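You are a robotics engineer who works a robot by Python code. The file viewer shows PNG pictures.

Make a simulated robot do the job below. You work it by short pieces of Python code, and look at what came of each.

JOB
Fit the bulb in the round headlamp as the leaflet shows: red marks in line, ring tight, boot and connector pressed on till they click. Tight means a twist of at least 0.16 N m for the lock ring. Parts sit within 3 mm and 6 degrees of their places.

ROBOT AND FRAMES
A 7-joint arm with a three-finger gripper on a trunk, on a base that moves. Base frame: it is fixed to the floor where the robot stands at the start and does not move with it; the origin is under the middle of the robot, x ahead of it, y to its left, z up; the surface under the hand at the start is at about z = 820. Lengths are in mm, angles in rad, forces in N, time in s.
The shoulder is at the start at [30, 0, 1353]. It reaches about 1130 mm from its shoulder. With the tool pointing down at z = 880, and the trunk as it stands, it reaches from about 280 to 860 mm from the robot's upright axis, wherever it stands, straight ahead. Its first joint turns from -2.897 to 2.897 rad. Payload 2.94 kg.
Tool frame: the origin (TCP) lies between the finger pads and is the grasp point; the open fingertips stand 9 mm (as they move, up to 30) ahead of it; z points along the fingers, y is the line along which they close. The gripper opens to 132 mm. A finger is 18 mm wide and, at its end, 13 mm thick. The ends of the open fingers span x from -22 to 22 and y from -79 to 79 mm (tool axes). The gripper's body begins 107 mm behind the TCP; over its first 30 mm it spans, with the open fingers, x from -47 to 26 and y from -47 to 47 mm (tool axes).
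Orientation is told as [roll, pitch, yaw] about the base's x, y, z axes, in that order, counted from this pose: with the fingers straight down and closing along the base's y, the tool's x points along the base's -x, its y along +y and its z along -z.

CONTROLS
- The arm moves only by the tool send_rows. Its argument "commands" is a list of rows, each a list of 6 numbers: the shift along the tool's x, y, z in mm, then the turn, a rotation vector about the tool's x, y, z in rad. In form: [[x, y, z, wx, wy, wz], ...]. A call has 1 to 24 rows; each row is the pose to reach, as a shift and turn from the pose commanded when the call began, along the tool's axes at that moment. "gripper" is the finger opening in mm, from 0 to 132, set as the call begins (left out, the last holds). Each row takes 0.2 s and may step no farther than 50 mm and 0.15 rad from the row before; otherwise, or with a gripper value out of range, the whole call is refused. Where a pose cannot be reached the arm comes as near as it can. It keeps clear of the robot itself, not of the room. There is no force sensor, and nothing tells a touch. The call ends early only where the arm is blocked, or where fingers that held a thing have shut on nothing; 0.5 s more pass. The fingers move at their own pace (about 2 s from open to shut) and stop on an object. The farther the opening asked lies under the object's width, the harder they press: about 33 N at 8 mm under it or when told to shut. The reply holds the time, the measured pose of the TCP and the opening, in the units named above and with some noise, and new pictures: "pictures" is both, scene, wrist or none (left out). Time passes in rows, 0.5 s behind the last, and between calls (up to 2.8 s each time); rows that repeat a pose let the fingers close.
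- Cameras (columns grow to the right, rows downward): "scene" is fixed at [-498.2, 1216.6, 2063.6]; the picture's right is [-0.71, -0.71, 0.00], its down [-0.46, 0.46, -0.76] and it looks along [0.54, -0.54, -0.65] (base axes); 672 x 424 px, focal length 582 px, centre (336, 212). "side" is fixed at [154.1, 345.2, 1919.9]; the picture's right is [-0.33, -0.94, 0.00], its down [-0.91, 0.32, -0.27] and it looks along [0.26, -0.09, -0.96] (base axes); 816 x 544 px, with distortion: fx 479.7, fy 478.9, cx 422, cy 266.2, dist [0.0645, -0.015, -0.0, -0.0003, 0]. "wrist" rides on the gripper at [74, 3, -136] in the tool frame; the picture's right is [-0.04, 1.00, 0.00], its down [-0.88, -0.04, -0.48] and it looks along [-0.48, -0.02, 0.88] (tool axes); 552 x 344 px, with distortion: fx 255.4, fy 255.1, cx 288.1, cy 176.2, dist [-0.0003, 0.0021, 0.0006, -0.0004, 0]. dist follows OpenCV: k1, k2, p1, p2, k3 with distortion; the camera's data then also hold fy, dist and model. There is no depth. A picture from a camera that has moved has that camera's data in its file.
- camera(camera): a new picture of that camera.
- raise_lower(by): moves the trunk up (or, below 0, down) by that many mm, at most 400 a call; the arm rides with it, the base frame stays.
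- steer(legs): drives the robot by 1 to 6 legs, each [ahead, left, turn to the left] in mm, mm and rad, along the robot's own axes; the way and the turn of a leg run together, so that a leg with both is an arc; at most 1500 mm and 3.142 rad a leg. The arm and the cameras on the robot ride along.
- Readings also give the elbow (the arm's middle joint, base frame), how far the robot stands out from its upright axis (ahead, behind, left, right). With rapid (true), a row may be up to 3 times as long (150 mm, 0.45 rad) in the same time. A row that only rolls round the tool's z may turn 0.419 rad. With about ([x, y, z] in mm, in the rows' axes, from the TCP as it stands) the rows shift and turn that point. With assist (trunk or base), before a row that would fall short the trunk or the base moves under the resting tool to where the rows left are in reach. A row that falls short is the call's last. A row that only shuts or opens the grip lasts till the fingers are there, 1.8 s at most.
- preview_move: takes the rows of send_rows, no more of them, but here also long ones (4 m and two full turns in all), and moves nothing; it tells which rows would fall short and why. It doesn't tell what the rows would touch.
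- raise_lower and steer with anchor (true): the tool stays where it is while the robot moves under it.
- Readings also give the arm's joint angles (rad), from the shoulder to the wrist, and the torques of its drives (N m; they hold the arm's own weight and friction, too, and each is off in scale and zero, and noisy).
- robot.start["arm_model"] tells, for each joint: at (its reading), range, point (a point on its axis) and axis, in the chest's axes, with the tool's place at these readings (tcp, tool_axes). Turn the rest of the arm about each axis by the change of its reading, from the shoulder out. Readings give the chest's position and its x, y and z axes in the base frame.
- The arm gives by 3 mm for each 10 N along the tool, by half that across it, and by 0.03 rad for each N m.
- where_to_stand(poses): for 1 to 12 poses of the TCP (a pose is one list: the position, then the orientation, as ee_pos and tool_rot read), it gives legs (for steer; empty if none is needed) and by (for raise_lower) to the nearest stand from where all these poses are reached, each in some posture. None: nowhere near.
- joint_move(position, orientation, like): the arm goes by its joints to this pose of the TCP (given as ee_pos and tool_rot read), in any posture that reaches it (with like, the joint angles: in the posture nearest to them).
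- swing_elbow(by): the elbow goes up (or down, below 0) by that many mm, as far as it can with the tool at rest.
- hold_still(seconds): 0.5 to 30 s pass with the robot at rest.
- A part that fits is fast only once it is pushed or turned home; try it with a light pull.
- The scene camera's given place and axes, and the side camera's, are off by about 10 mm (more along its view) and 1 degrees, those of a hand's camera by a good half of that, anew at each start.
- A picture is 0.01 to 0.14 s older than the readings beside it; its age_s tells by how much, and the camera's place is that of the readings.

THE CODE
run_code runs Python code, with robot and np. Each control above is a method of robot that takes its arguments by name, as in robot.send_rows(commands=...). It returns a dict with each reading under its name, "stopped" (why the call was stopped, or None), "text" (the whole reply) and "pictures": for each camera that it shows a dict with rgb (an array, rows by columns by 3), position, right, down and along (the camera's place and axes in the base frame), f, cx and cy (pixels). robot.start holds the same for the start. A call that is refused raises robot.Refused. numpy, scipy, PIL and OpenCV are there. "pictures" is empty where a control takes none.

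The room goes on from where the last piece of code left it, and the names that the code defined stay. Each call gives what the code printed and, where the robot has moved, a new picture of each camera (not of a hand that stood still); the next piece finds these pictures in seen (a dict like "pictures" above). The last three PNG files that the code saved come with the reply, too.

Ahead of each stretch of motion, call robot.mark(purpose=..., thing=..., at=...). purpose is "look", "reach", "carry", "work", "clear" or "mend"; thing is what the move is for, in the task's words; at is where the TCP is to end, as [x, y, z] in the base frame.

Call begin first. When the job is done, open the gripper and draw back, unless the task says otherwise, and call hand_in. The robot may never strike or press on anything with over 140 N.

Request:
begin()

```text
The code runs in /workdir/runs/start0.
clock: 0.0
ee_pos: [510.8, -171.7, 1166.1]
tool_rot: [0.001, 0.003, 0.0]
width: 132.1
joint angles: [0.346, 0.157, 0.503, 1.775, 0.002, 0.703, -0.347]
joint torques: [0.38, -25.27, -23.25, -11.94, -0.15, -0.19, 0.13]
elbow: [221.6, -66.7, 1724.0]
trunk travel left (down, up): [-416.0, 124.0]
robot x, y, heading: [6.8, 0.3, 0.0]
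stands out: [574.0, 270.0, 284.0, 270.0]
chest position: [5.3, -0.4, 1352.1]
chest axes: [[1.0, 0.0, -0.004], [0.0, 1.0, 0.0003], [0.004, -0.0003, 1.0]]
at 0 s; pictures: scene, wrist, side
```

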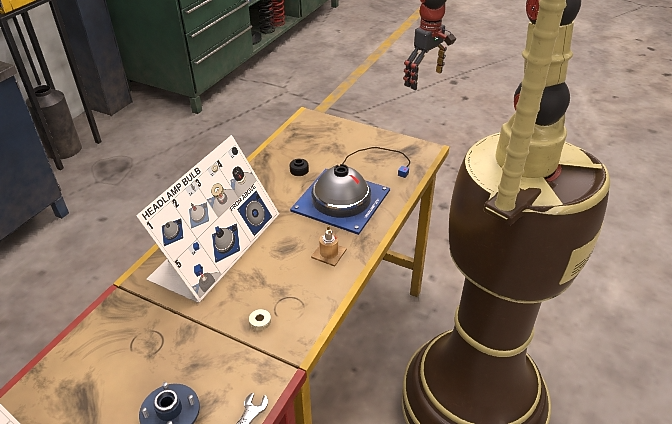

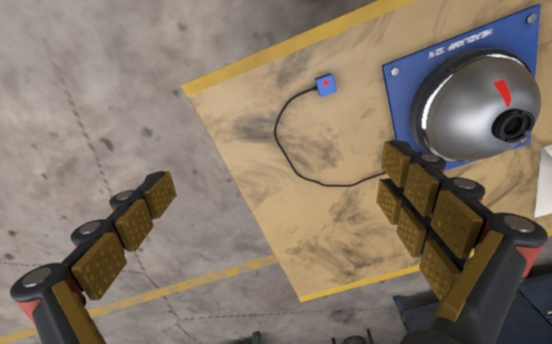

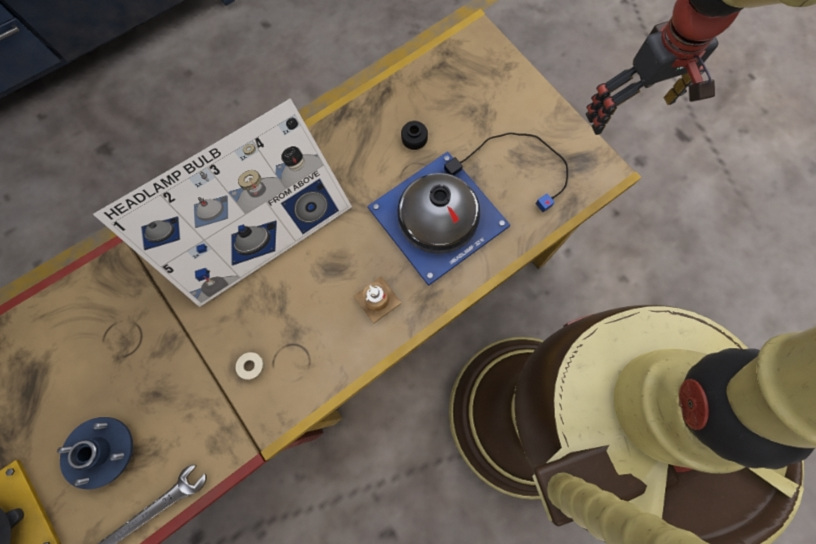

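```python
from PIL import Image
import cv2
print(robot.start.keys())
P=robot.start['pictures']
for k,v in P.items():
    print(k,{a:(b if a!='rgb' else b.shape) for a,b in v.items()})
print(robot.start['arm_model'])
def crop(img,box,s,name):
    im=Image.fromarray(img).crop(box); im=im.resize((int(im.width*s),int(im.height*s)),Image.LANCZOS); im.save(name)
crop(P['side']['rgb'],(85,90,365,315),5,'a.png')
crop(P['scene']['rgb'],(125,125,290,310),6,'b.png')
crop(P['side']['rgb'],(340,100,600,330),5,'c.png')
```

```text
dict_keys(['stopped', 'text', 'clock', 'ee_pos', 'tool_rot', 'width', 'joint angles', 'joint torques', 'elbow', 'trunk travel left (down, up)', 'robot x, y, heading', 'stands out', 'chest position', 'chest axes', 'pictures', 'arm_model'])
scene {'position': array([-498.2, 1216.6, 2063.6]), 'right': array([-0.708 , -0.7062,  0.    ]), 'down': array([-0.4579,  0.4591, -0.7613]), 'along': array([ 0.5376, -0.539 , -0.6484]), 'f': 582.5, 'cx': 336.0, 'cy': 212.0, 'age_s': 0.029, 'rgb': (424, 672, 3)}
wrist {'position': array([ 437.1, -169.3, 1302.7]), 'right': array([4.220e-02, 9.991e-01, 9.000e-04]), 'down': array([ 0.8796, -0.0376,  0.4742]), 'along': array([ 0.4738, -0.0192, -0.8804]), 'f': 255.4, 'cx': 288.1, 'cy': 176.2, 'fy': 255.1, 'dist': array([-0.0003,  0.0021,  0.0006, -0.0004,  0.    ]), 'model': 'radial', 'age_s': 0.023, 'rgb': (344, 552, 3)}
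side {'position': array([ 154.1,  345.2, 1919.9]), 'right': array([-0.3285, -0.9445,  0.    ]), 'down': array([-0.9093,  0.3163, -0.2703]), 'along': array([ 0.2553, -0.0888, -0.9628]), 'f': 479.7, 'cx': 422.0, 'cy': 266.2, 'fy': 478.9, 'dist': array([ 0.0645, -0.015 , -0.    , -0.0003,  0.    ]), 'model': 'radial', 'age_s': 0.044, 'rgb': (544, 816, 3)}
{'at': [0.34592, 0.15691, 0.50231, 1.77552, 0.0014, 0.70407, -0.34697], 'range': [[-2.86234, 2.86234], [-1.46608, 2.05949], [-0.45379, 1.65806], [0.03491, 2.56563], [-2.86234, 2.86234], [-2.00713, 2.00713], [-3.00197, 3.00197]], 'point': [[25.3, 0.3, -176.8], [24.5, 0.4, 1.2], [56.5, -11.4, 222.2], [215.7, -69.0, 374.1], [326.4, -108.8, 301.1], [498.7, -170.7, 88.4], [499.2, -170.7, 18.4]], 'axis': [[0.004, -0.0003, -1.0], [0.3391, 0.9407, 0.0011], [0.3391, 0.9407, 0.0011], [0.3391, 0.9407, 0.0011], [0.614, -0.2205, -0.7579], [0.3401, 0.9404, 0.002], [0.0069, -0.0004, -1.0]], 'slides': [False, False, False, False, False, False, False], 'tcp': [500.6, -170.8, -179.6], 'tool_axes': [[-1.0, 0.0, -0.0069], [0.0, 1.0, -0.0004], [0.0069, -0.0004, -1.0]]}
at 0 s; pictures: a.png, b.png, c.png
```

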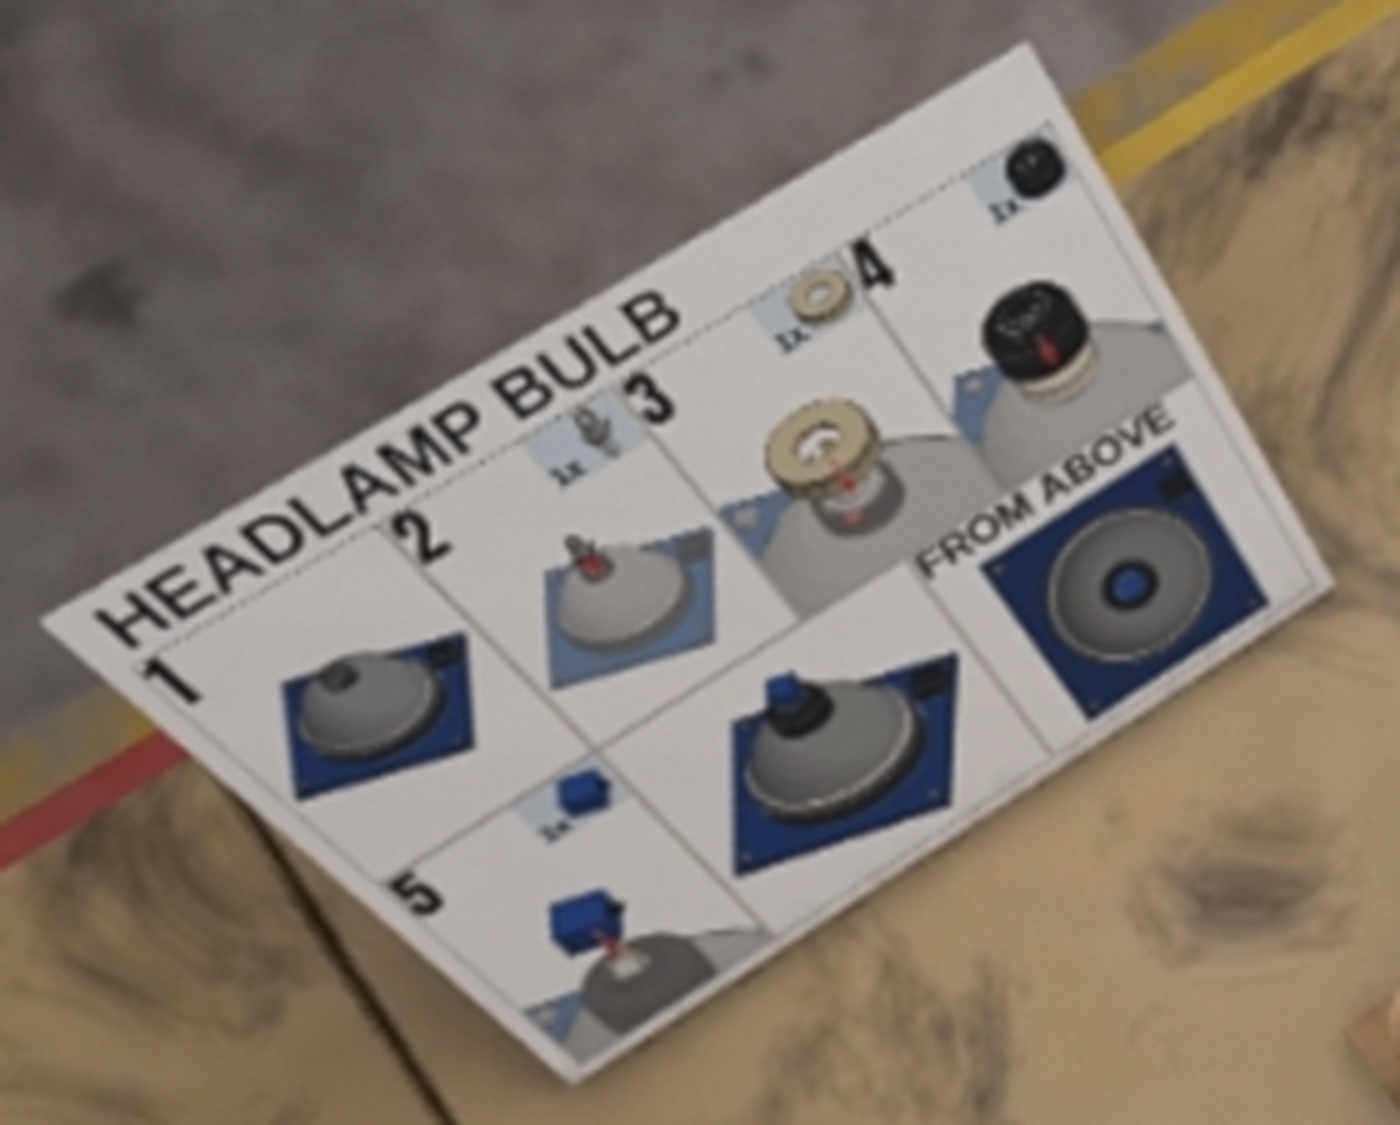

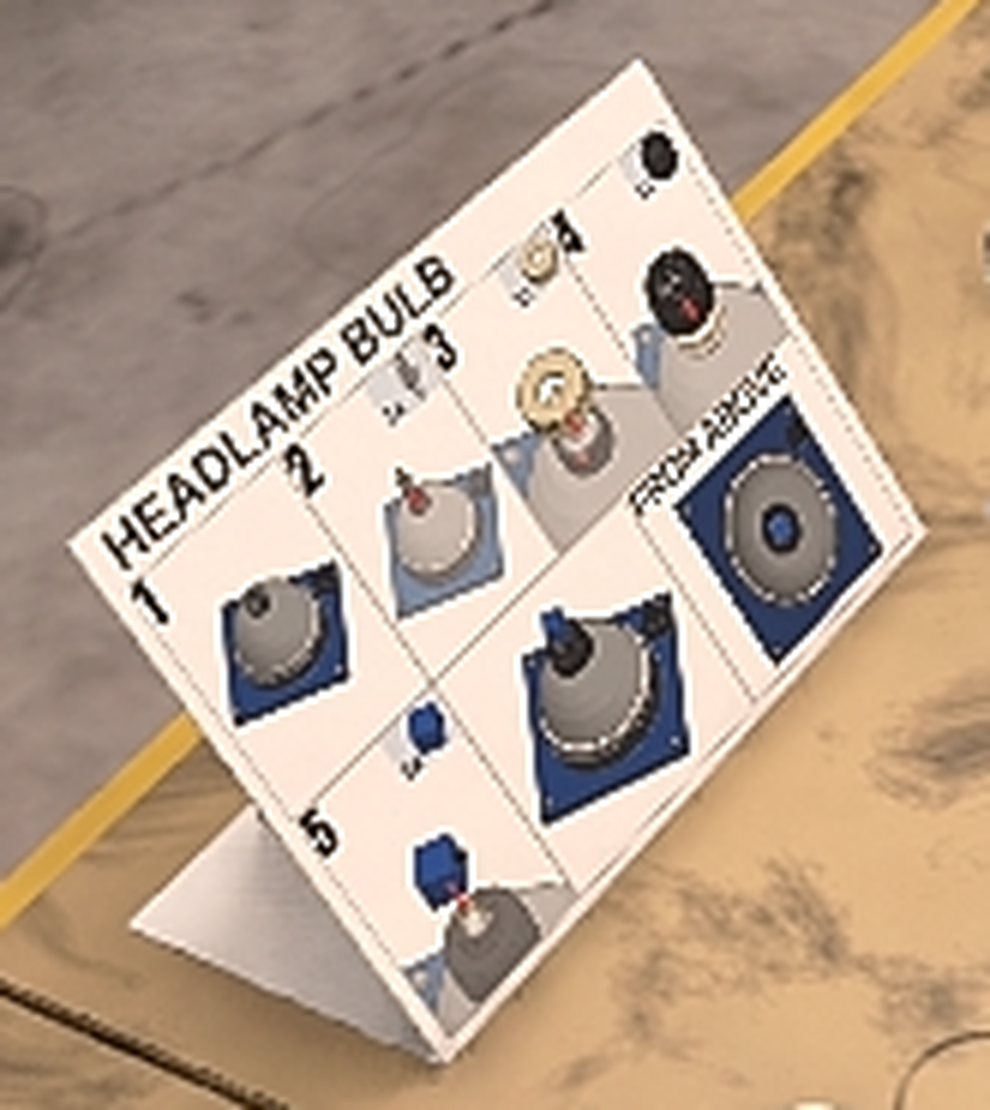

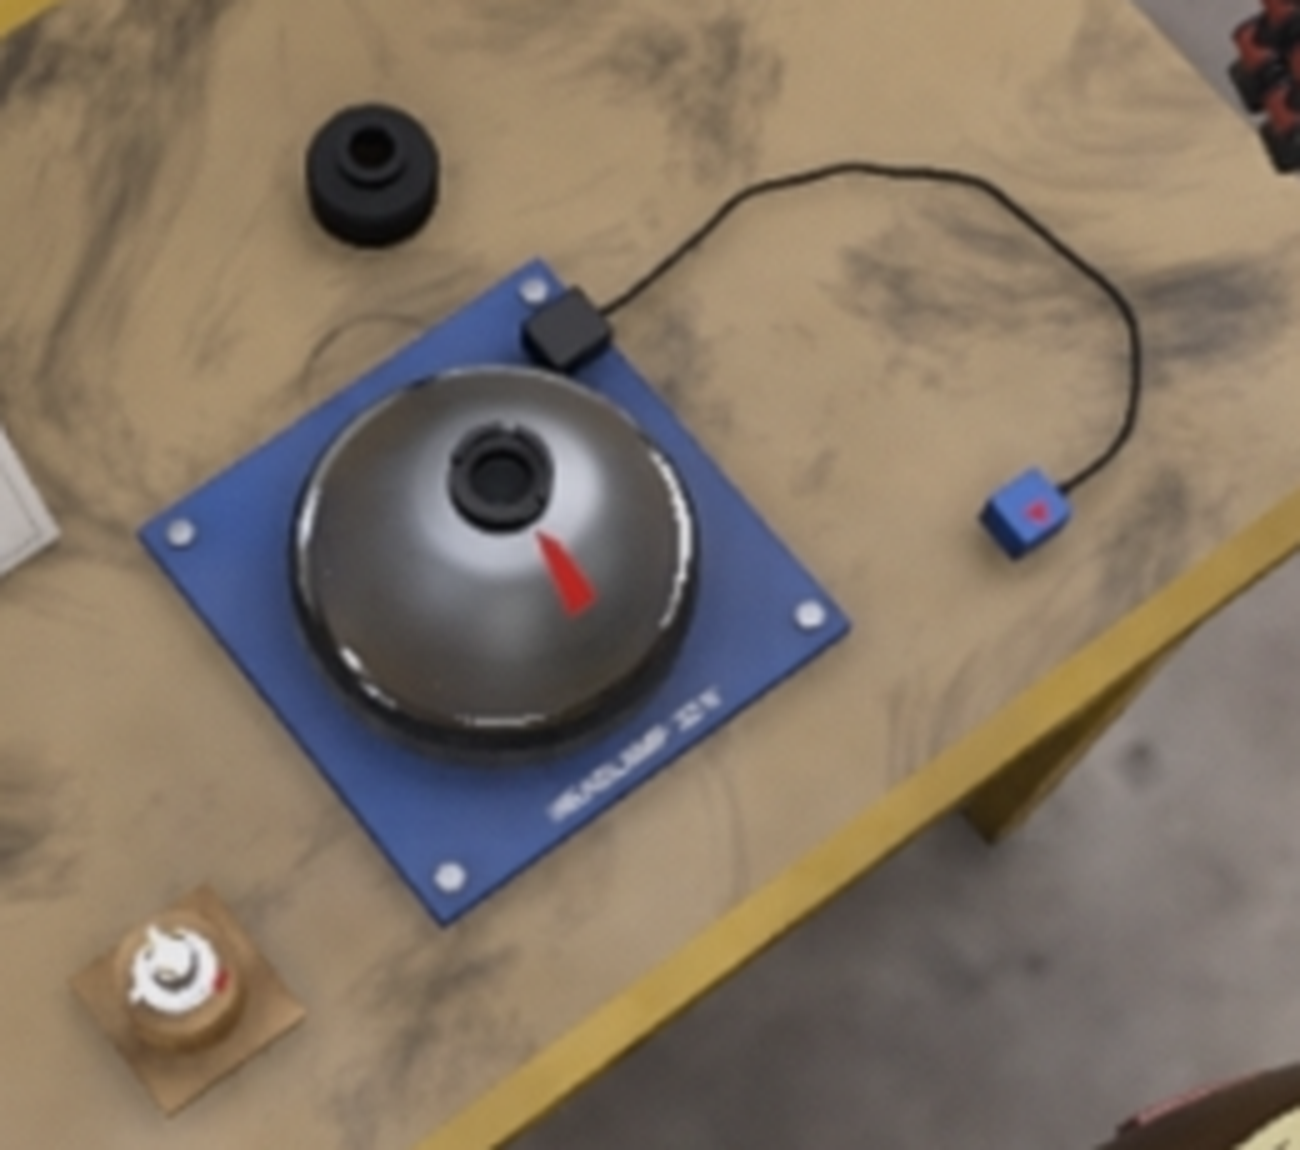

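```python
def avg(cam,n=8):
    ims=[];
    for i in range(n):
        r=robot.camera(camera=cam); p=r['pictures'][cam]; ims.append(p['rgb'].astype(float))
    p=dict(p); p['rgb']=np.clip(np.mean(ims,0)+.5,0,255).astype(np.uint8); p['std']=np.std(ims,0).mean()
    return p
S0=avg('side');C0=avg('scene');W0=avg('wrist')
print(S0['std'],C0['std'],W0['std'])
print(robot.camera(camera='wrist')['text'])
crop(W0['rgb'],(290,0,552,200),5,'a.png')
crop(C0['rgb'],(270,135,430,280),8,'b.png')
crop(S0['rgb'],(220,260,420,400),6,'c.png')
```

```text
0.6906032391552928 0.7018344055758516 3.1782409398511287
taken
at 0 s; pictures: a.png, b.png, c.png
```

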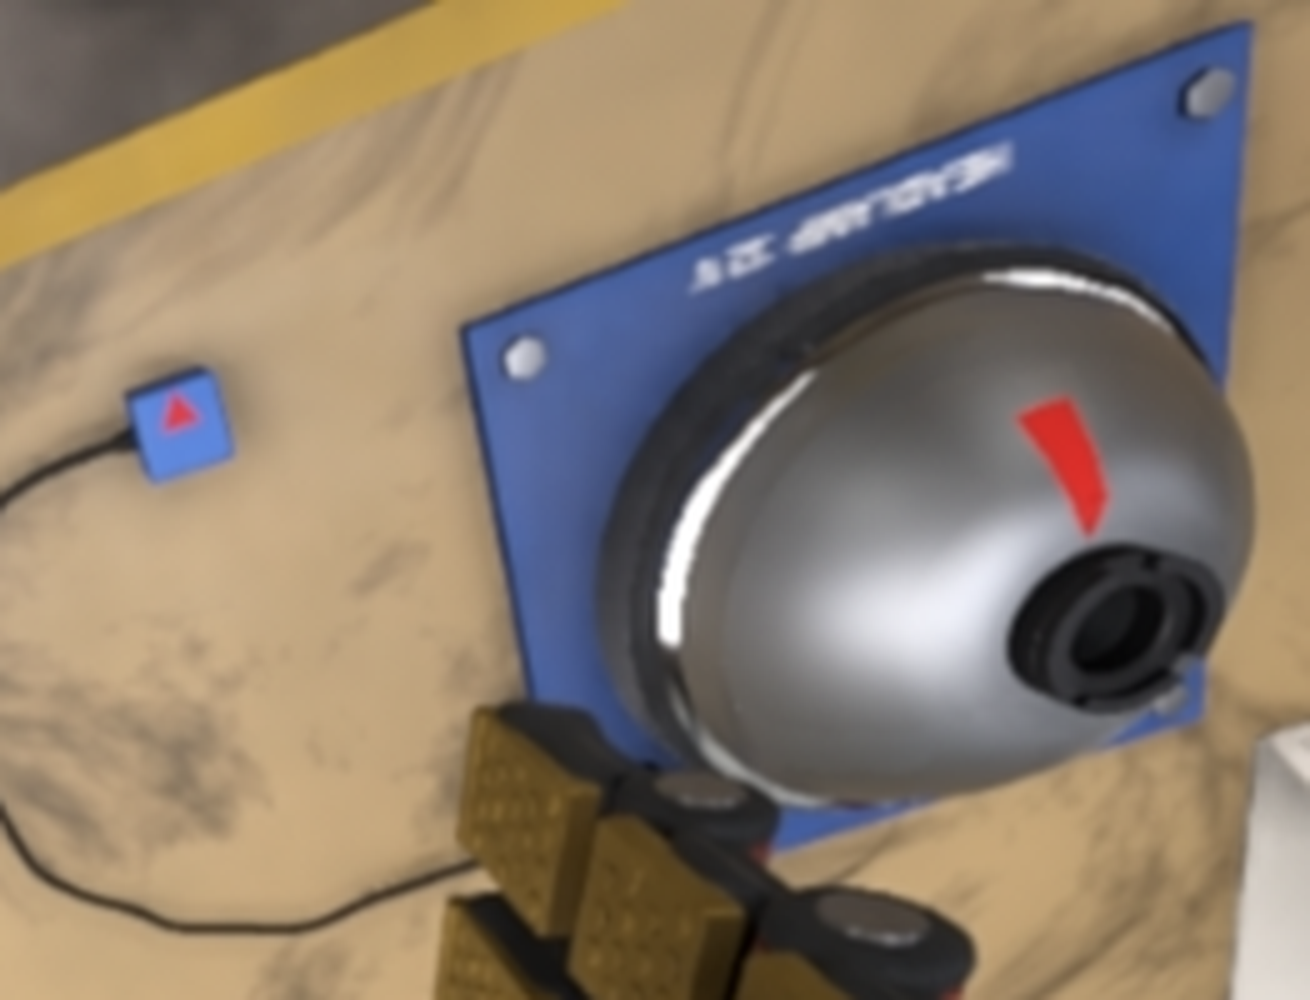

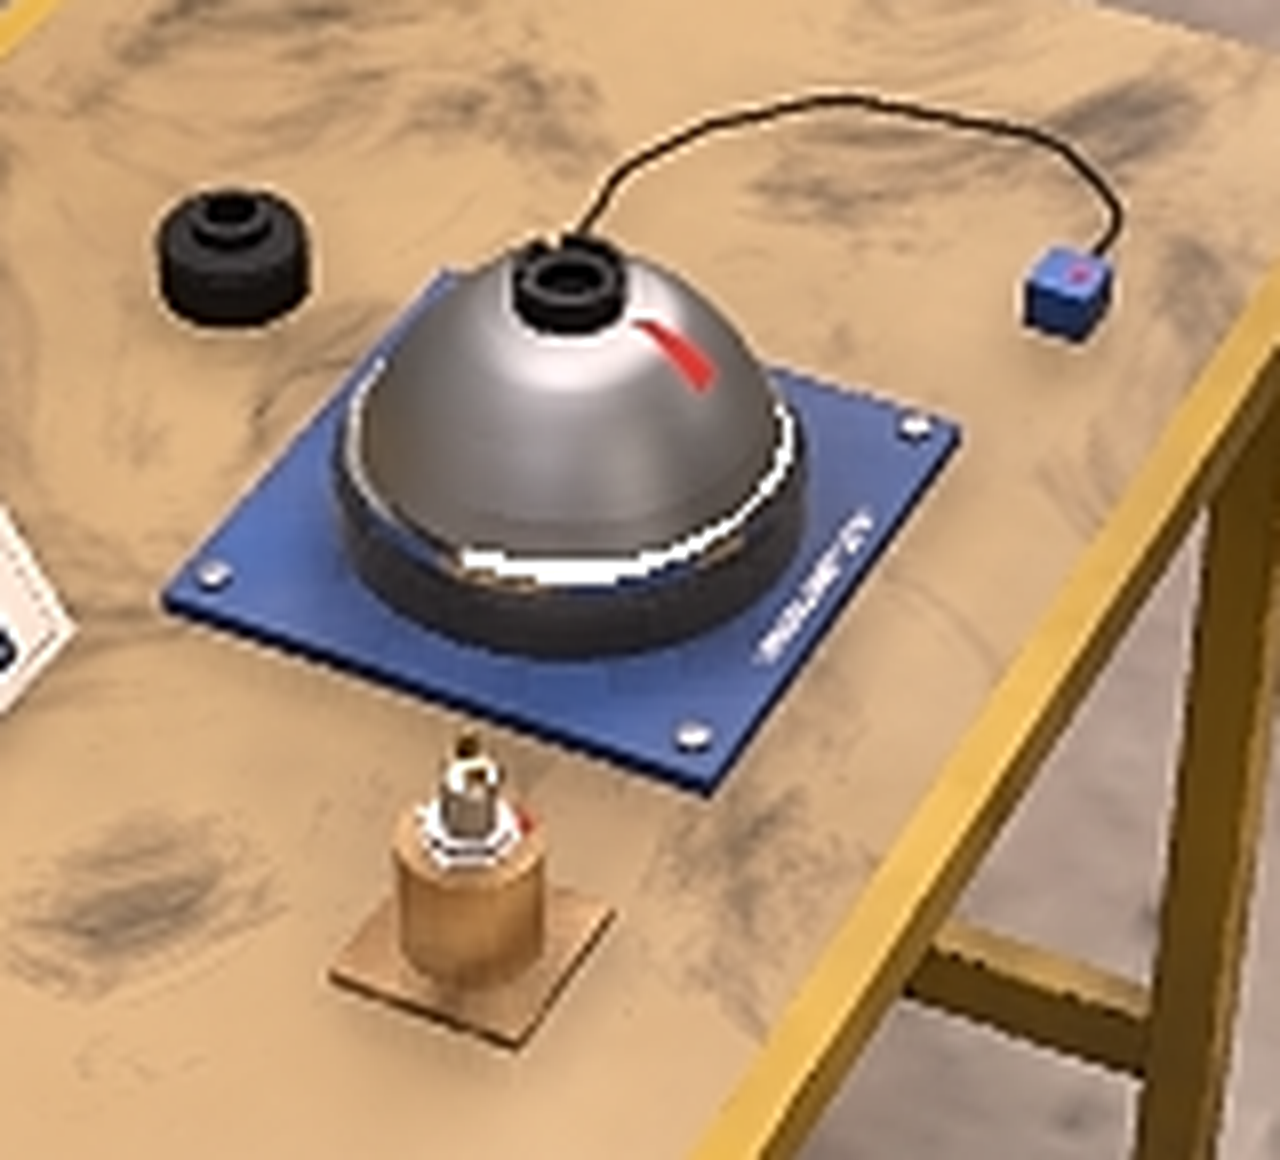

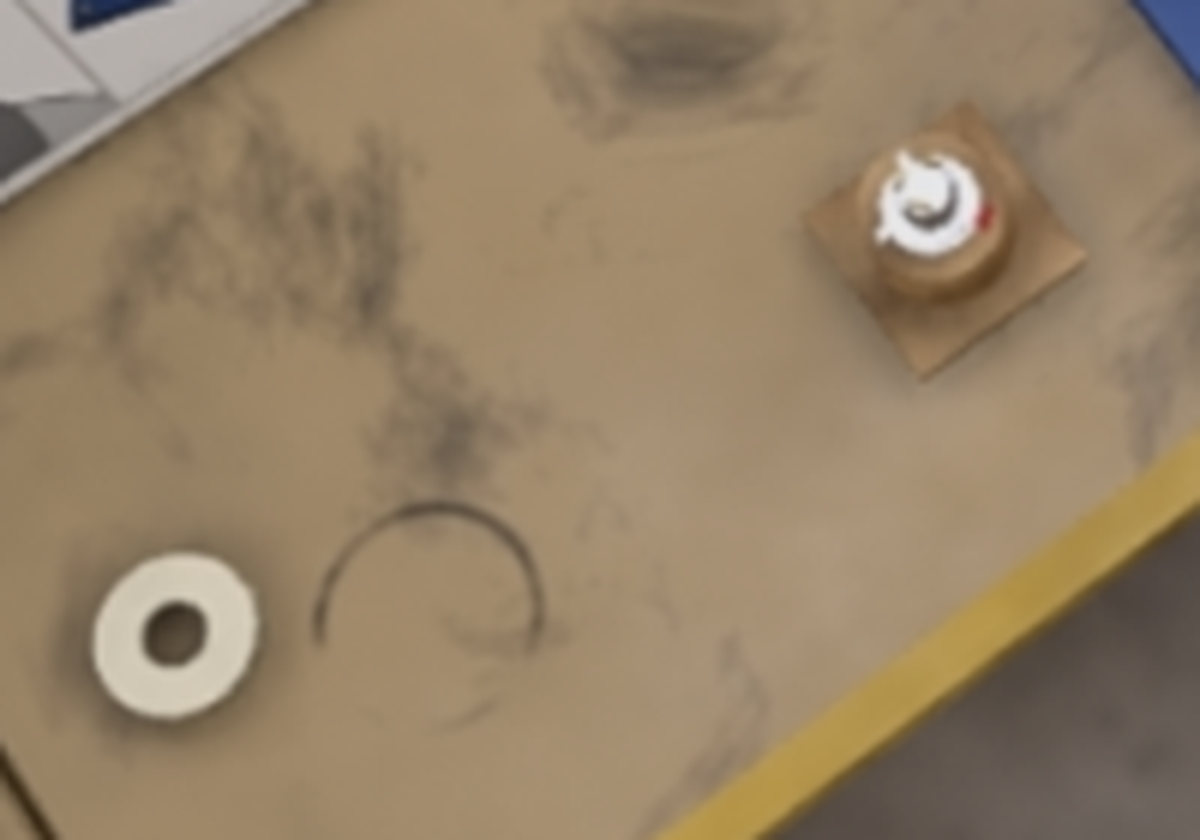

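```python
from scipy.spatial.transform import Rotation as Rot
from scipy.optimize import least_squares
np.set_printoptions(precision=3,suppress=True,linewidth=150)
def camR(p):
    R=np.array([p['right'],p['down'],p['along']]).T
    u,_,vt=np.linalg.svd(R); return u@vt
def K(p): return np.array([[p['f'],0,p['cx']],[0,p.get('fy',p['f']),p['cy']],[0,0,1.]])
def D(p): return np.array(p.get('dist',np.zeros(5)),float)
def proj(p,X):
    X=np.atleast_2d(np.array(X,float)); Xc=(X-p['position'])@camR(p)
    x=Xc[:,0]/Xc[:,2]; y=Xc[:,1]/Xc[:,2]; k1,k2,p1,p2,k3=D(p); r2=x*x+y*y
    g=1+k1*r2+k2*r2**2+k3*r2**3
    xd=x*g+2*p1*x*y+p2*(r2+2*x*x); yd=y*g+p1*(r2+2*y*y)+2*p2*x*y
    return np.stack([p['f']*xd+p['cx'],p.get('fy',p['f'])*yd+p['cy']],1)
def ray(p,uv):
    n=cv2.undistortPoints(np.array(uv,float).reshape(-1,1,2),K(p),D(p)).reshape(-1,2)
    d=np.c_[n,np.ones(len(n))]@camR(p).T
    return d/np.linalg.norm(d,axis=1,keepdims=True)
def onz(p,uv,z):
    d=ray(p,uv); t=(z-p['position'][2])/d[:,2]
    return (p['position']+d*t[:,None]).squeeze()
def tri(obs):
    A=np.zeros((3,3));b=np.zeros(3)
    for p,uv in obs:
        d=ray(p,uv)[0];M=np.eye(3)-np.outer(d,d);A+=M;b+=M@p['position']
    X=np.linalg.solve(A,b)
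    return X,[np.round(proj(p,X)[0]-uv,1) for p,uv in obs]
F={'boltA':[(S0,(502,222.8)),(C0,(384.25,188.1)),(W0,(394.8,71.4))],
'boltB':[(S0,(430,275.4)),(C0,(356.5,226.9)),(W0,(531.6,18.4))],
'boltC':[(S0,(376,206.4)),(C0,(296.4,206.75))],
'sock':[(S0,(440.2,194.6)),(C0,(341.1,168.8)),(W0,(515,126.6))],
'conn':[(S0,(547.6,202.4)),(C0,(404.9,169.3)),(W0,(326,83.4))],
'boot':[(S0,(414.2,129.6)),(C0,(299,161.3))],
'bulb':[(S0,(374.8,294)),(C0,(328.7,238))],
'ring':[(S0,(249.2,365.8)),(C0,(259.5,318))],
'tabcorner':[(S0,(641,177)),(C0,(450,146)),(W0,(181,85))],
}
for k,o in F.items(): print(k,tri(o))
```

```text
boltA (array([484.818,  13.511, 842.589]), [array([ 5.5, -4.3]), array([-2.8,  2.3]), array([ 4.1, -5.2])])
boltB (array([418.778, 218.997, 837.047]), [array([ 5.8, -4. ]), array([-2.9,  2.9]), array([ 7.7, -5.2])])
boltC (array([599.98 , 300.289, 874.644]), [array([1.5, 1.3]), array([-1.4, -0.5])])
sock (array([553.873, 150.31 , 957.197]), [array([ 6., -4.]), array([-2.6,  2.8]), array([ 7.2, -3.1])])
conn (array([ 494.743, -104.197,  855.901]), [array([ 5.4, -4.9]), array([-2.9,  2. ]), array([ 2.9, -6.6])])
boot (array([742.546, 156.809, 907.66 ]), [array([1.3, 1.2]), array([-1.1, -0.5])])
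bulb (array([389.094, 364.796, 919.956]), [array([2.2, 1.7]), array([-2. , -0.6])])
ring (array([341.395, 666.008, 864.363]), [array([2.1, 1.6]), array([-2. , -0.7])])
tabcorner (array([ 486.325, -351.849,  839.534]), [array([ 6.3, -5.2]), array([-3.7,  1.8]), array([ 0.9, -8.2])])
at 0 s; pictures: none, as the robot has not moved
```

```python
def adj(p,d):
    q=dict(p); R=camR(p)@Rot.from_rotvec(d[3:]).as_matrix()
    q['position']=p['position']+camR(p)@d[:3]; q['right'],q['down'],q['along']=R.T
    return q
names=list(F)
cams={id(S0):0,id(C0):1,id(W0):2}
zpri={'tabcorner':(820,3),'boltA':(832,4),'boltB':(832,4),'boltC':(832,4),'ring':(836,5)}
def res(x):
    cs=[adj(S0,x[:6]),adj(C0,x[6:12]),adj(W0,x[12:18])]
    r=[x[:3]/10,x[3:6]/.015,x[6:9]/10,x[9:12]/.015,x[12:15]/5,x[15:18]/.008]
    for i,n in enumerate(names):
        X=x[18+3*i:21+3*i]
        for p,uv in F[n]: r.append((proj(cs[cams[id(p)]],X)[0]-uv)/(0.4 if 'bolt' in n else 1))
        if n in zpri: r.append([(X[2]-zpri[n][0])/zpri[n][1]])
    return np.concatenate(r)
x0=np.r_[np.zeros(18),np.concatenate([tri(F[n])[0] for n in names])]
s=least_squares(res,x0,x_scale='jac'); x=s.x
print(s.cost,x[:18].reshape(3,6))
for i,n in enumerate(names): print(n,x[18+3*i:21+3*i])
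dS,dC,dW=x[:6],x[6:12],x[12:18]
def rect(p,z,x0,x1,y0,y1,s=1.0):
    # image: rows = -x (top = far), cols = -y
    xs=np.arange(x1,x0,-1/s); ys=np.arange(y1,y0,-1/s)
    XX,YY=np.meshgrid(xs,ys,indexing='ij')
    P3=np.c_[XX.ravel(),YY.ravel(),np.full(XX.size,z)]
    uv=(proj(p,P3)-0.5).astype(np.float32)
    behind=((P3-p['position'])@p['along'])<10
    uv[behind]=-100
    uv=uv.reshape(*XX.shape,2)
    return cv2.remap(p['rgb'],uv[...,0],uv[...,1],cv2.INTER_CUBIC)
ims=[rect(adj(p,d),820,200,950,-400,850) for p,d in ((S0,dS),(C0,dC),(W0,dW))]
for im,n in zip(ims,'abc'): Image.fromarray(im).save(n+'.png')
```

```text
2.7202205226354095 [[ 1.725 -3.591  1.227  0.007  0.005 -0.009]
 [-0.197  1.617  0.864 -0.006 -0.009 -0.002]
 [ 0.586  0.35  -2.22   0.002  0.004  0.007]]
boltA [493.139  16.14  833.795]
boltB [424.901 222.929 831.279]
boltC [631.967 291.39  831.867]
sock [561.893 154.832 950.258]
conn [ 504.995 -103.642  844.487]
boot [786.583 140.666 859.164]
bulb [410.355 358.265 884.045]
ring [356.713 667.401 833.283]
tabcorner [ 499.912 -360.544  819.865]
at 0 s; pictures: a.png, b.png, c.png
```

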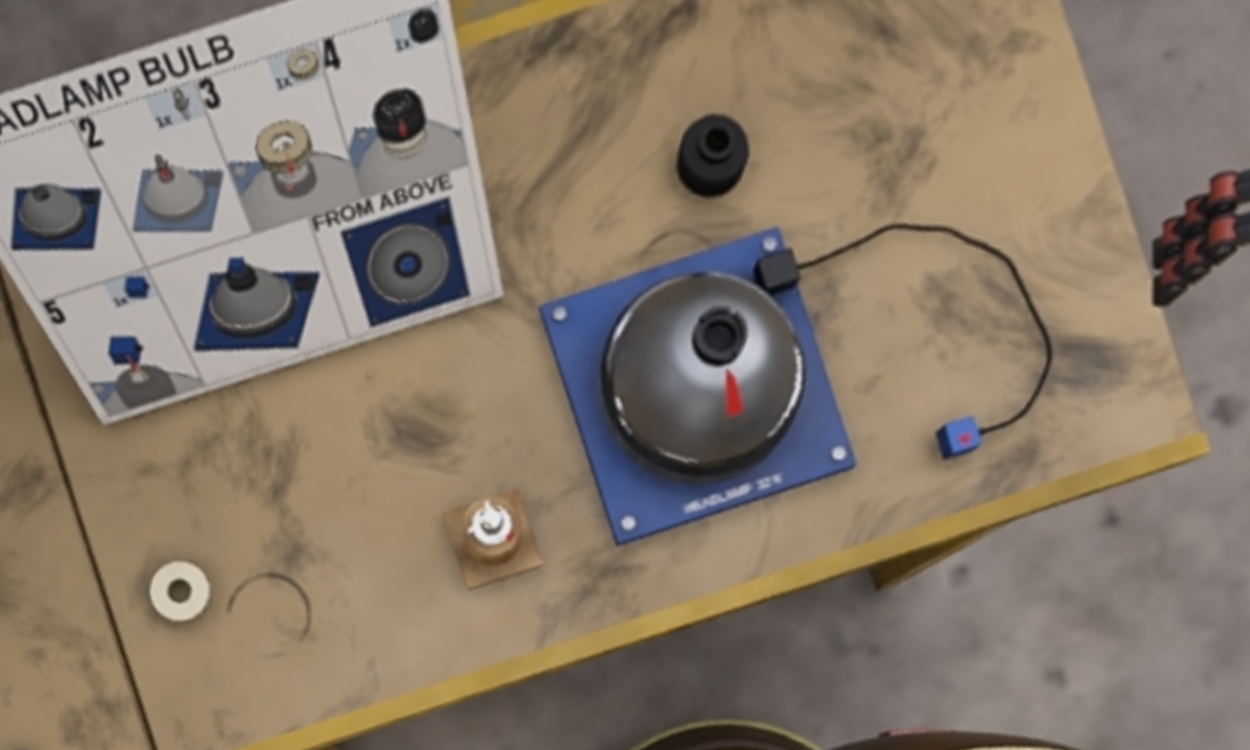

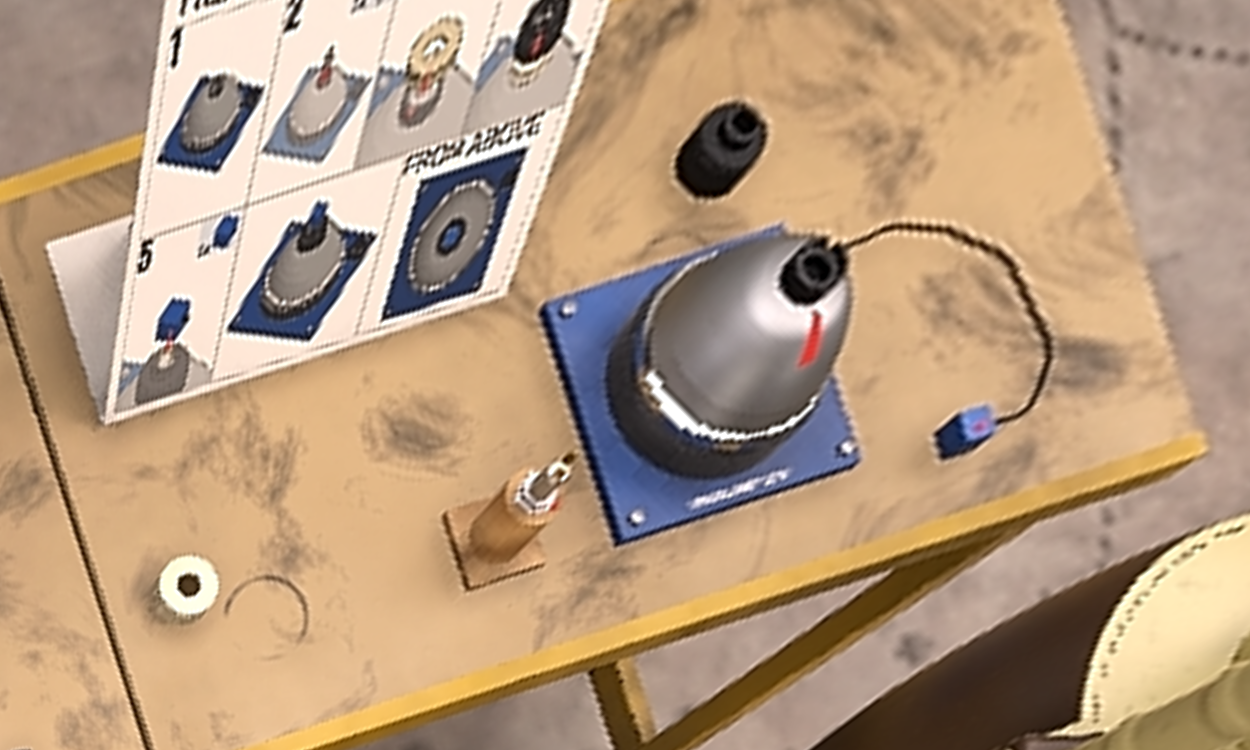

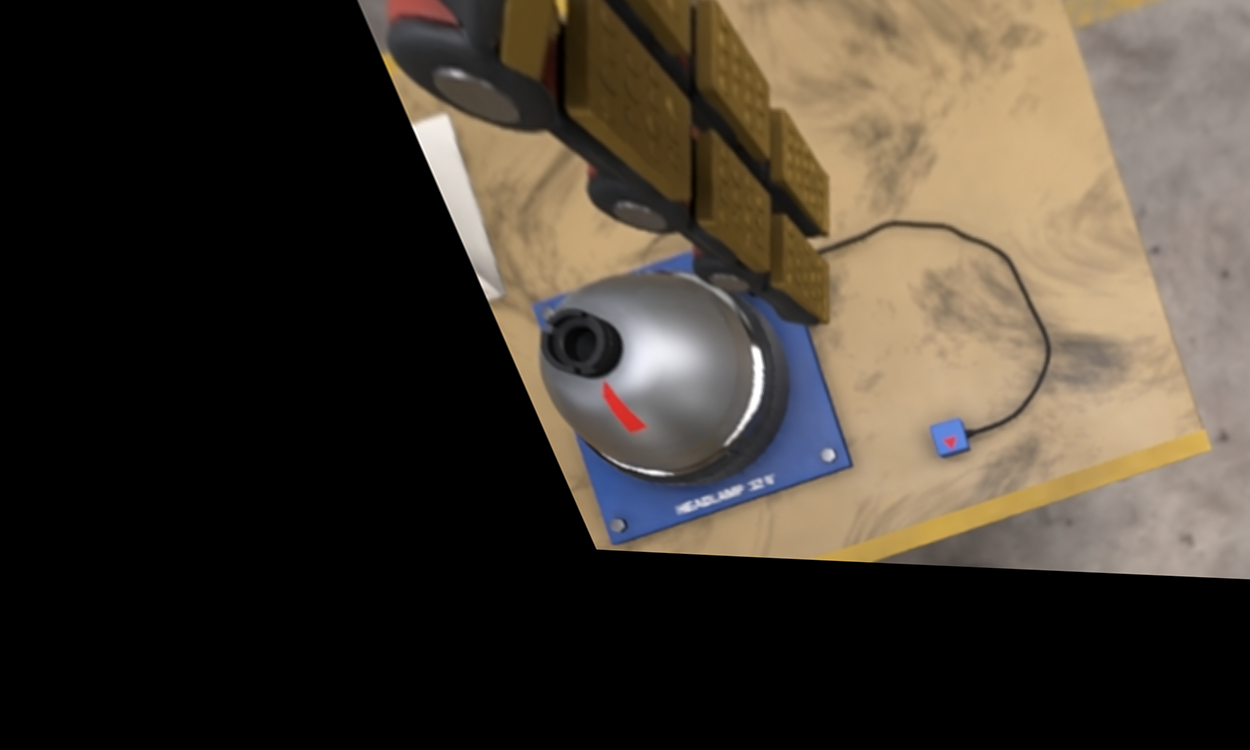

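```python
for i in range(5):
    r=robot.camera(camera='wrist'); p=r['pictures']['wrist']
    print({k:v for k,v in r.items() if k!='pictures'},p['position'],p['right'],p['along'],p['age_s'],p['rgb'].mean())
crop(W0['rgb'],(0,0,552,344),2.5,'a.png')
crop(C0['rgb'],(385,0,475,100),10,'b.png')
crop(S0['rgb'],(570,0,740,150),7,'c.png')
```

```text
{'stopped': None, 'text': 'taken', 'taken': ''} [ 437.1 -169.3 1302.7] [0.042 0.999 0.001] [ 0.474 -0.019 -0.88 ] 0.023 126.05901022357038
{'stopped': None, 'text': 'taken', 'taken': ''} [ 437.1 -169.3 1302.7] [0.042 0.999 0.001] [ 0.474 -0.019 -0.88 ] 0.023 114.51200356701494
{'stopped': None, 'text': 'taken', 'taken': ''} [ 437.1 -169.3 1302.7] [0.042 0.999 0.001] [ 0.474 -0.019 -0.88 ] 0.023 116.5818605353331
{'stopped': None, 'text': 'taken', 'taken': ''} [ 437.1 -169.3 1302.7] [0.042 0.999 0.001] [ 0.474 -0.019 -0.88 ] 0.023 124.56910038197955
{'stopped': None, 'text': 'taken', 'taken': ''} [ 437.1 -169.3 1302.7] [0.042 0.999 0.001] [ 0.474 -0.019 -0.88 ] 0.023 121.09599693854624
at 0 s; pictures: a.png, b.png, c.png
```

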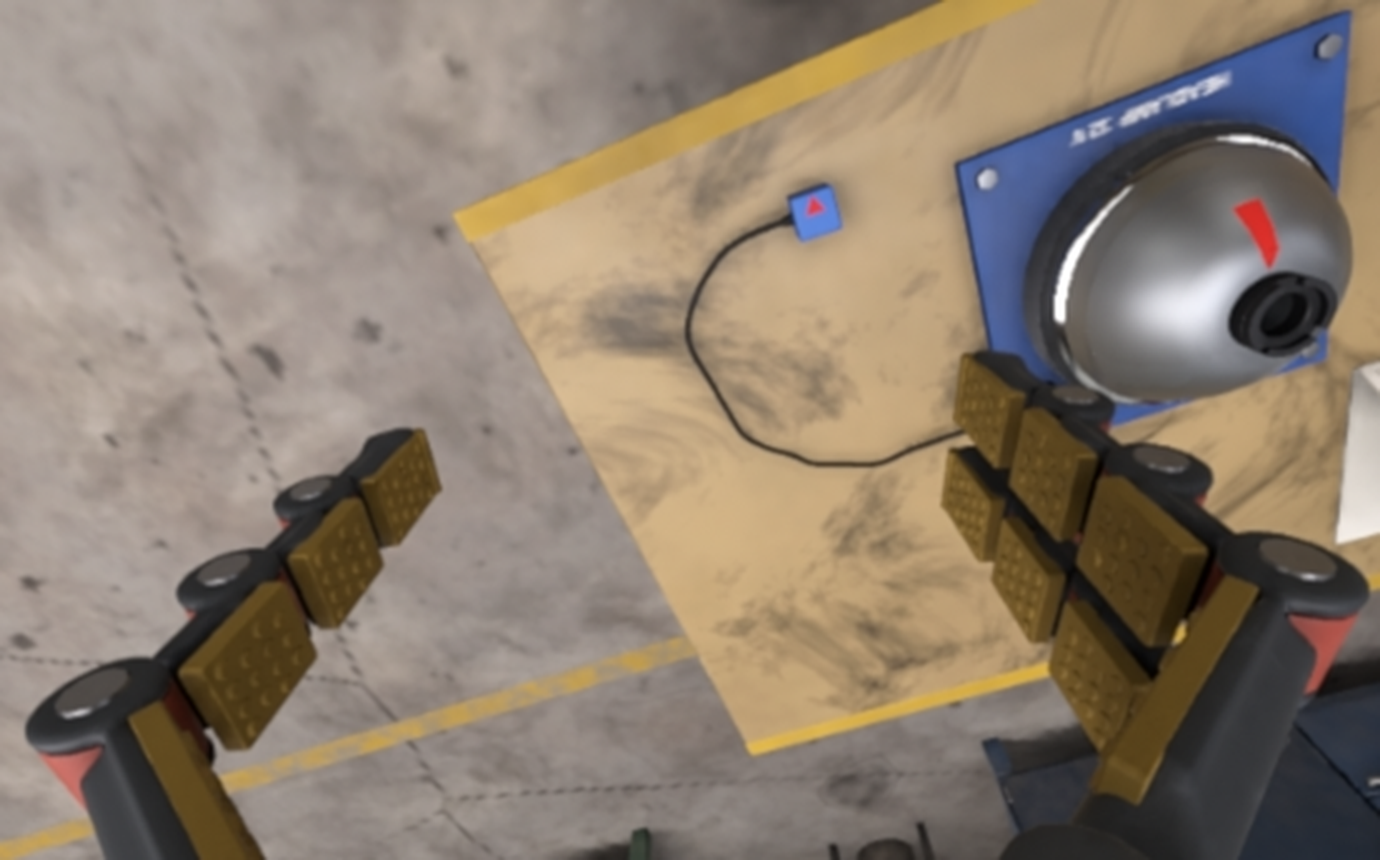

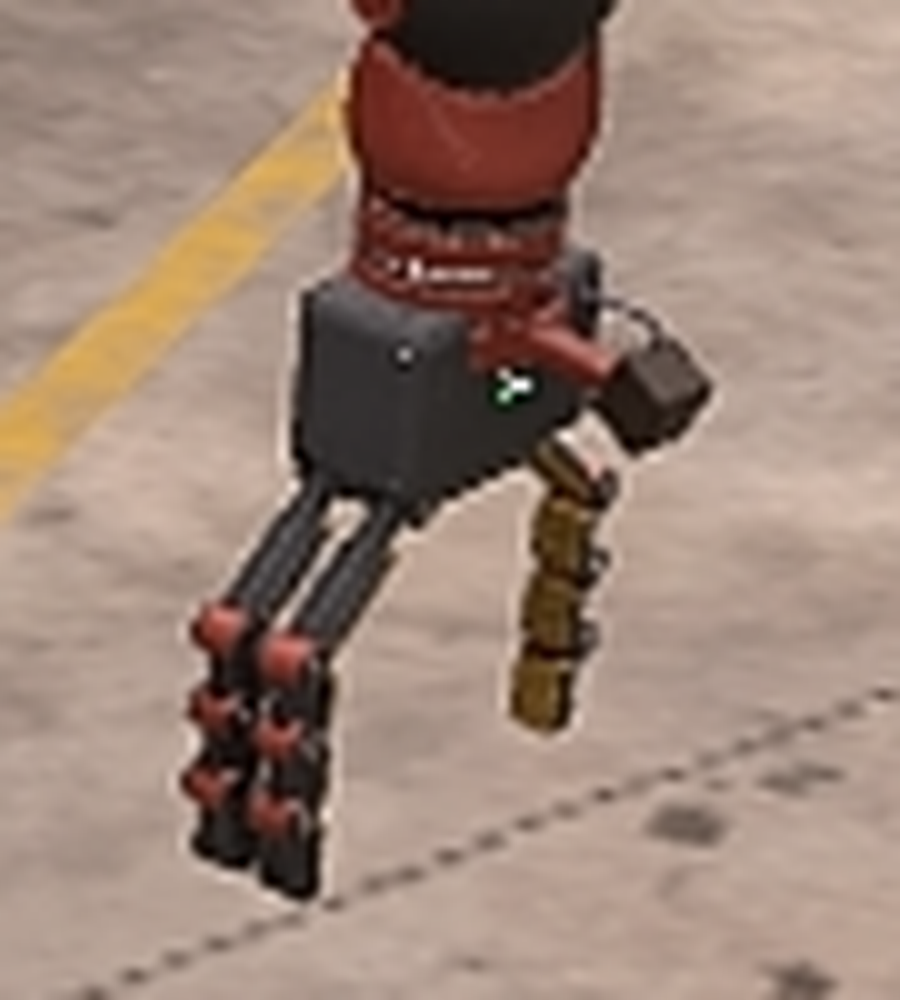

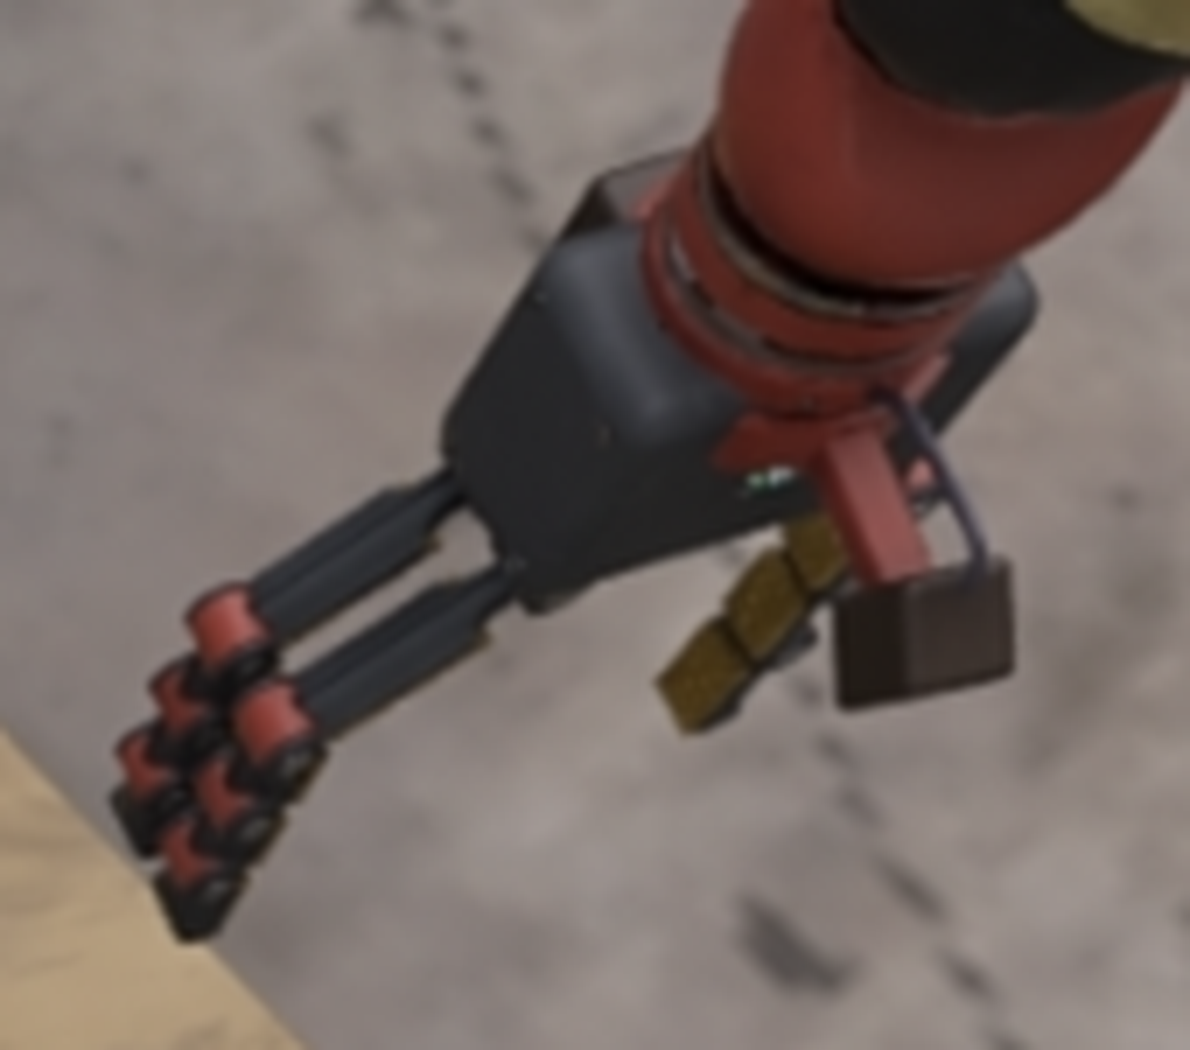

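```python
R0=np.diag([-1.,1,-1])
def Rof(rpy): return Rot.from_euler('xyz',rpy).as_matrix()@R0
cmd={'p':np.array(robot.start['ee_pos'],float),'rpy':np.array([0.,0.,0.])}
LOG=[robot.start]
VIEWS=[]
def addview(r,name,n=6):
    p=avg('wrist',n); p['ee']=np.array(r['ee_pos'],float); p['rpy']=np.array(r['tool_rot'],float); p['w']=r['width']; p['name']=name
    p['cmd']=(cmd['p'].copy(),cmd['rpy'].copy()); VIEWS.append(p); return p
W0.update(ee=np.array(robot.start['ee_pos']),rpy=np.array(robot.start['tool_rot']),w=132.1,name='start',cmd=(cmd['p'].copy(),cmd['rpy'].copy())); VIEWS.append(W0)
def torows(poses):
    Rc=Rof(cmd['rpy']); rows=[]; 
    for q in poses:
        q=np.array(q,float)
        rv=Rot.from_matrix(Rc.T@Rof(q[3:])).as_rotvec()
        dy=-(q[5]-cmd['rpy'][2]); n=np.linalg.norm(rv)
        if n>1e-6 and abs(rv[2]-dy)>3: rv=rv/n*(n-2*np.pi)
        rows.append([float(v) for v in np.r_[Rc.T@(q[:3]-cmd['p']),rv]])
    return rows
def show(r):
    e=np.array(r['ee_pos'])-cmd['p']; er=np.array(r['tool_rot'])-cmd['rpy']; er=(er+np.pi)%(2*np.pi)-np.pi
    print('t',r['clock'],'stopped',r['stopped'],'| ee',r['ee_pos'],r['tool_rot'],'w',r['width'],'| err',e,er)
    print('   q',r['joint angles'],'tau',r['joint torques'],'chest',r['chest position'])
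def send(poses,g=None,**kw):
    a=dict(commands=torows(poses),**kw)
    if g is not None: a['gripper']=g
    r=robot.send_rows(**a); LOG.append(r)
    cmd['p']=np.array(poses[-1][:3],float); cmd['rpy']=np.array(poses[-1][3:],float)
    r['cmd']=np.r_[cmd['p'],cmd['rpy']]
    show(r)
    if r['stopped']: print(r['text'])
    return r
def cur(): return np.r_[cmd['p'],cmd['rpy']]
def path(wps,v=45,w=0.14,blend=25,nmin=1,start=None):
    # polyline with rounded corners, eased at both ends
    pts=[cur() if start is None else np.array(start,float)]+[np.array(q,float) for q in wps]
    dense=[pts[0]]
    for i in range(1,len(pts)):
        if i<len(pts)-1:
            a,b,c=pts[i-1],pts[i],pts[i+1]
            la=np.linalg.norm((b-a)[:3])+1e-9; lc=np.linalg.norm((c-b)[:3])+1e-9
            s_=b+(a-b)*min(.5,blend/la); e_=b+(c-b)*min(.5,blend/lc)
            dense+=list(np.linspace(dense[-1],s_,60)[1:])
            dense+=[(1-t)**2*s_+2*t*(1-t)*b+t*t*e_ for t in np.linspace(0,1,30)[1:]]
        else: dense+=list(np.linspace(dense[-1],pts[i],60)[1:])
    dense=np.array(dense); d=np.diff(dense,axis=0)
    ds=np.maximum(np.linalg.norm(d[:,:3],axis=1)/v,np.linalg.norm(d[:,3:],axis=1)/w)+1e-12
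    S=np.r_[0,np.cumsum(ds)]
    n=nmin
    while True:
        wgt=np.array([min(1,(i+1)/2.5,(n-i)/2.5) for i in range(n)])
        if wgt.sum()>=S[-1]: break
        n+=1
    ss=np.cumsum(wgt)/wgt.sum()*S[-1]
    return [np.array([np.interp(s_,S,dense[:,k]) for k in range(6)]) for s_ in ss]
def P_(x,y,z,yaw,r=0,p=0): return np.array([x,y,z,r,p,yaw],float)
ps=path([P_(500,135,1045,0.31)])
print(len(ps),robot.preview_move(commands=torows(ps+[P_(410,358,990,1.0),P_(410,358,915,1.0)]))['text'])
robot.mark(purpose='reach',thing='bulb',at=[410,358,920])
r=send(ps,g=50)
print(r['text'])
W1=addview(r,'passlamp')
crop(W1['rgb'],(0,0,552,344),2.5,'a.png')
```

```text
9 every row is in reach
t 3.0 stopped None | ee [500.0, 136.0, 1046.3] [-0.003, -0.001, 0.311] w 50.1 | err [0.  1.  1.3] [-0.003 -0.001  0.001]
   q [-0.281, 0.279, 0.637, 1.773, -0.007, 0.447, -0.023] tau [0.32, -26.91, -22.8, -8.97, -0.17, -0.16, 0.14] chest [4.7, 2.4, 1350.9]
clock: 3.0
ee_pos: [500.0, 136.0, 1046.3]
tool_rot: [-0.003, -0.001, 0.311]
width: 50.1
joint angles: [-0.281, 0.279, 0.637, 1.773, -0.007, 0.447, -0.023]
joint torques: [0.32, -26.91, -22.8, -8.97, -0.17, -0.16, 0.14]
elbow: [284.4, 71.4, 1672.0]
joints allow a turn about the tool's z of: [2.967, -2.967]
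trunk travel left (down, up): [-416.0, 124.0]
robot x, y, heading: [6.8, 0.3, 0.0]
stands out: [560.0, 270.0, 288.0, 270.0]
chest position: [4.7, 2.4, 1350.9]
chest axes: [[1.0, 0.0, -0.0043], [0.0, 1.0, -0.002], [0.0043, 0.002, 1.0]]
at 3 s; pictures: scene, wrist, side, a.png
```

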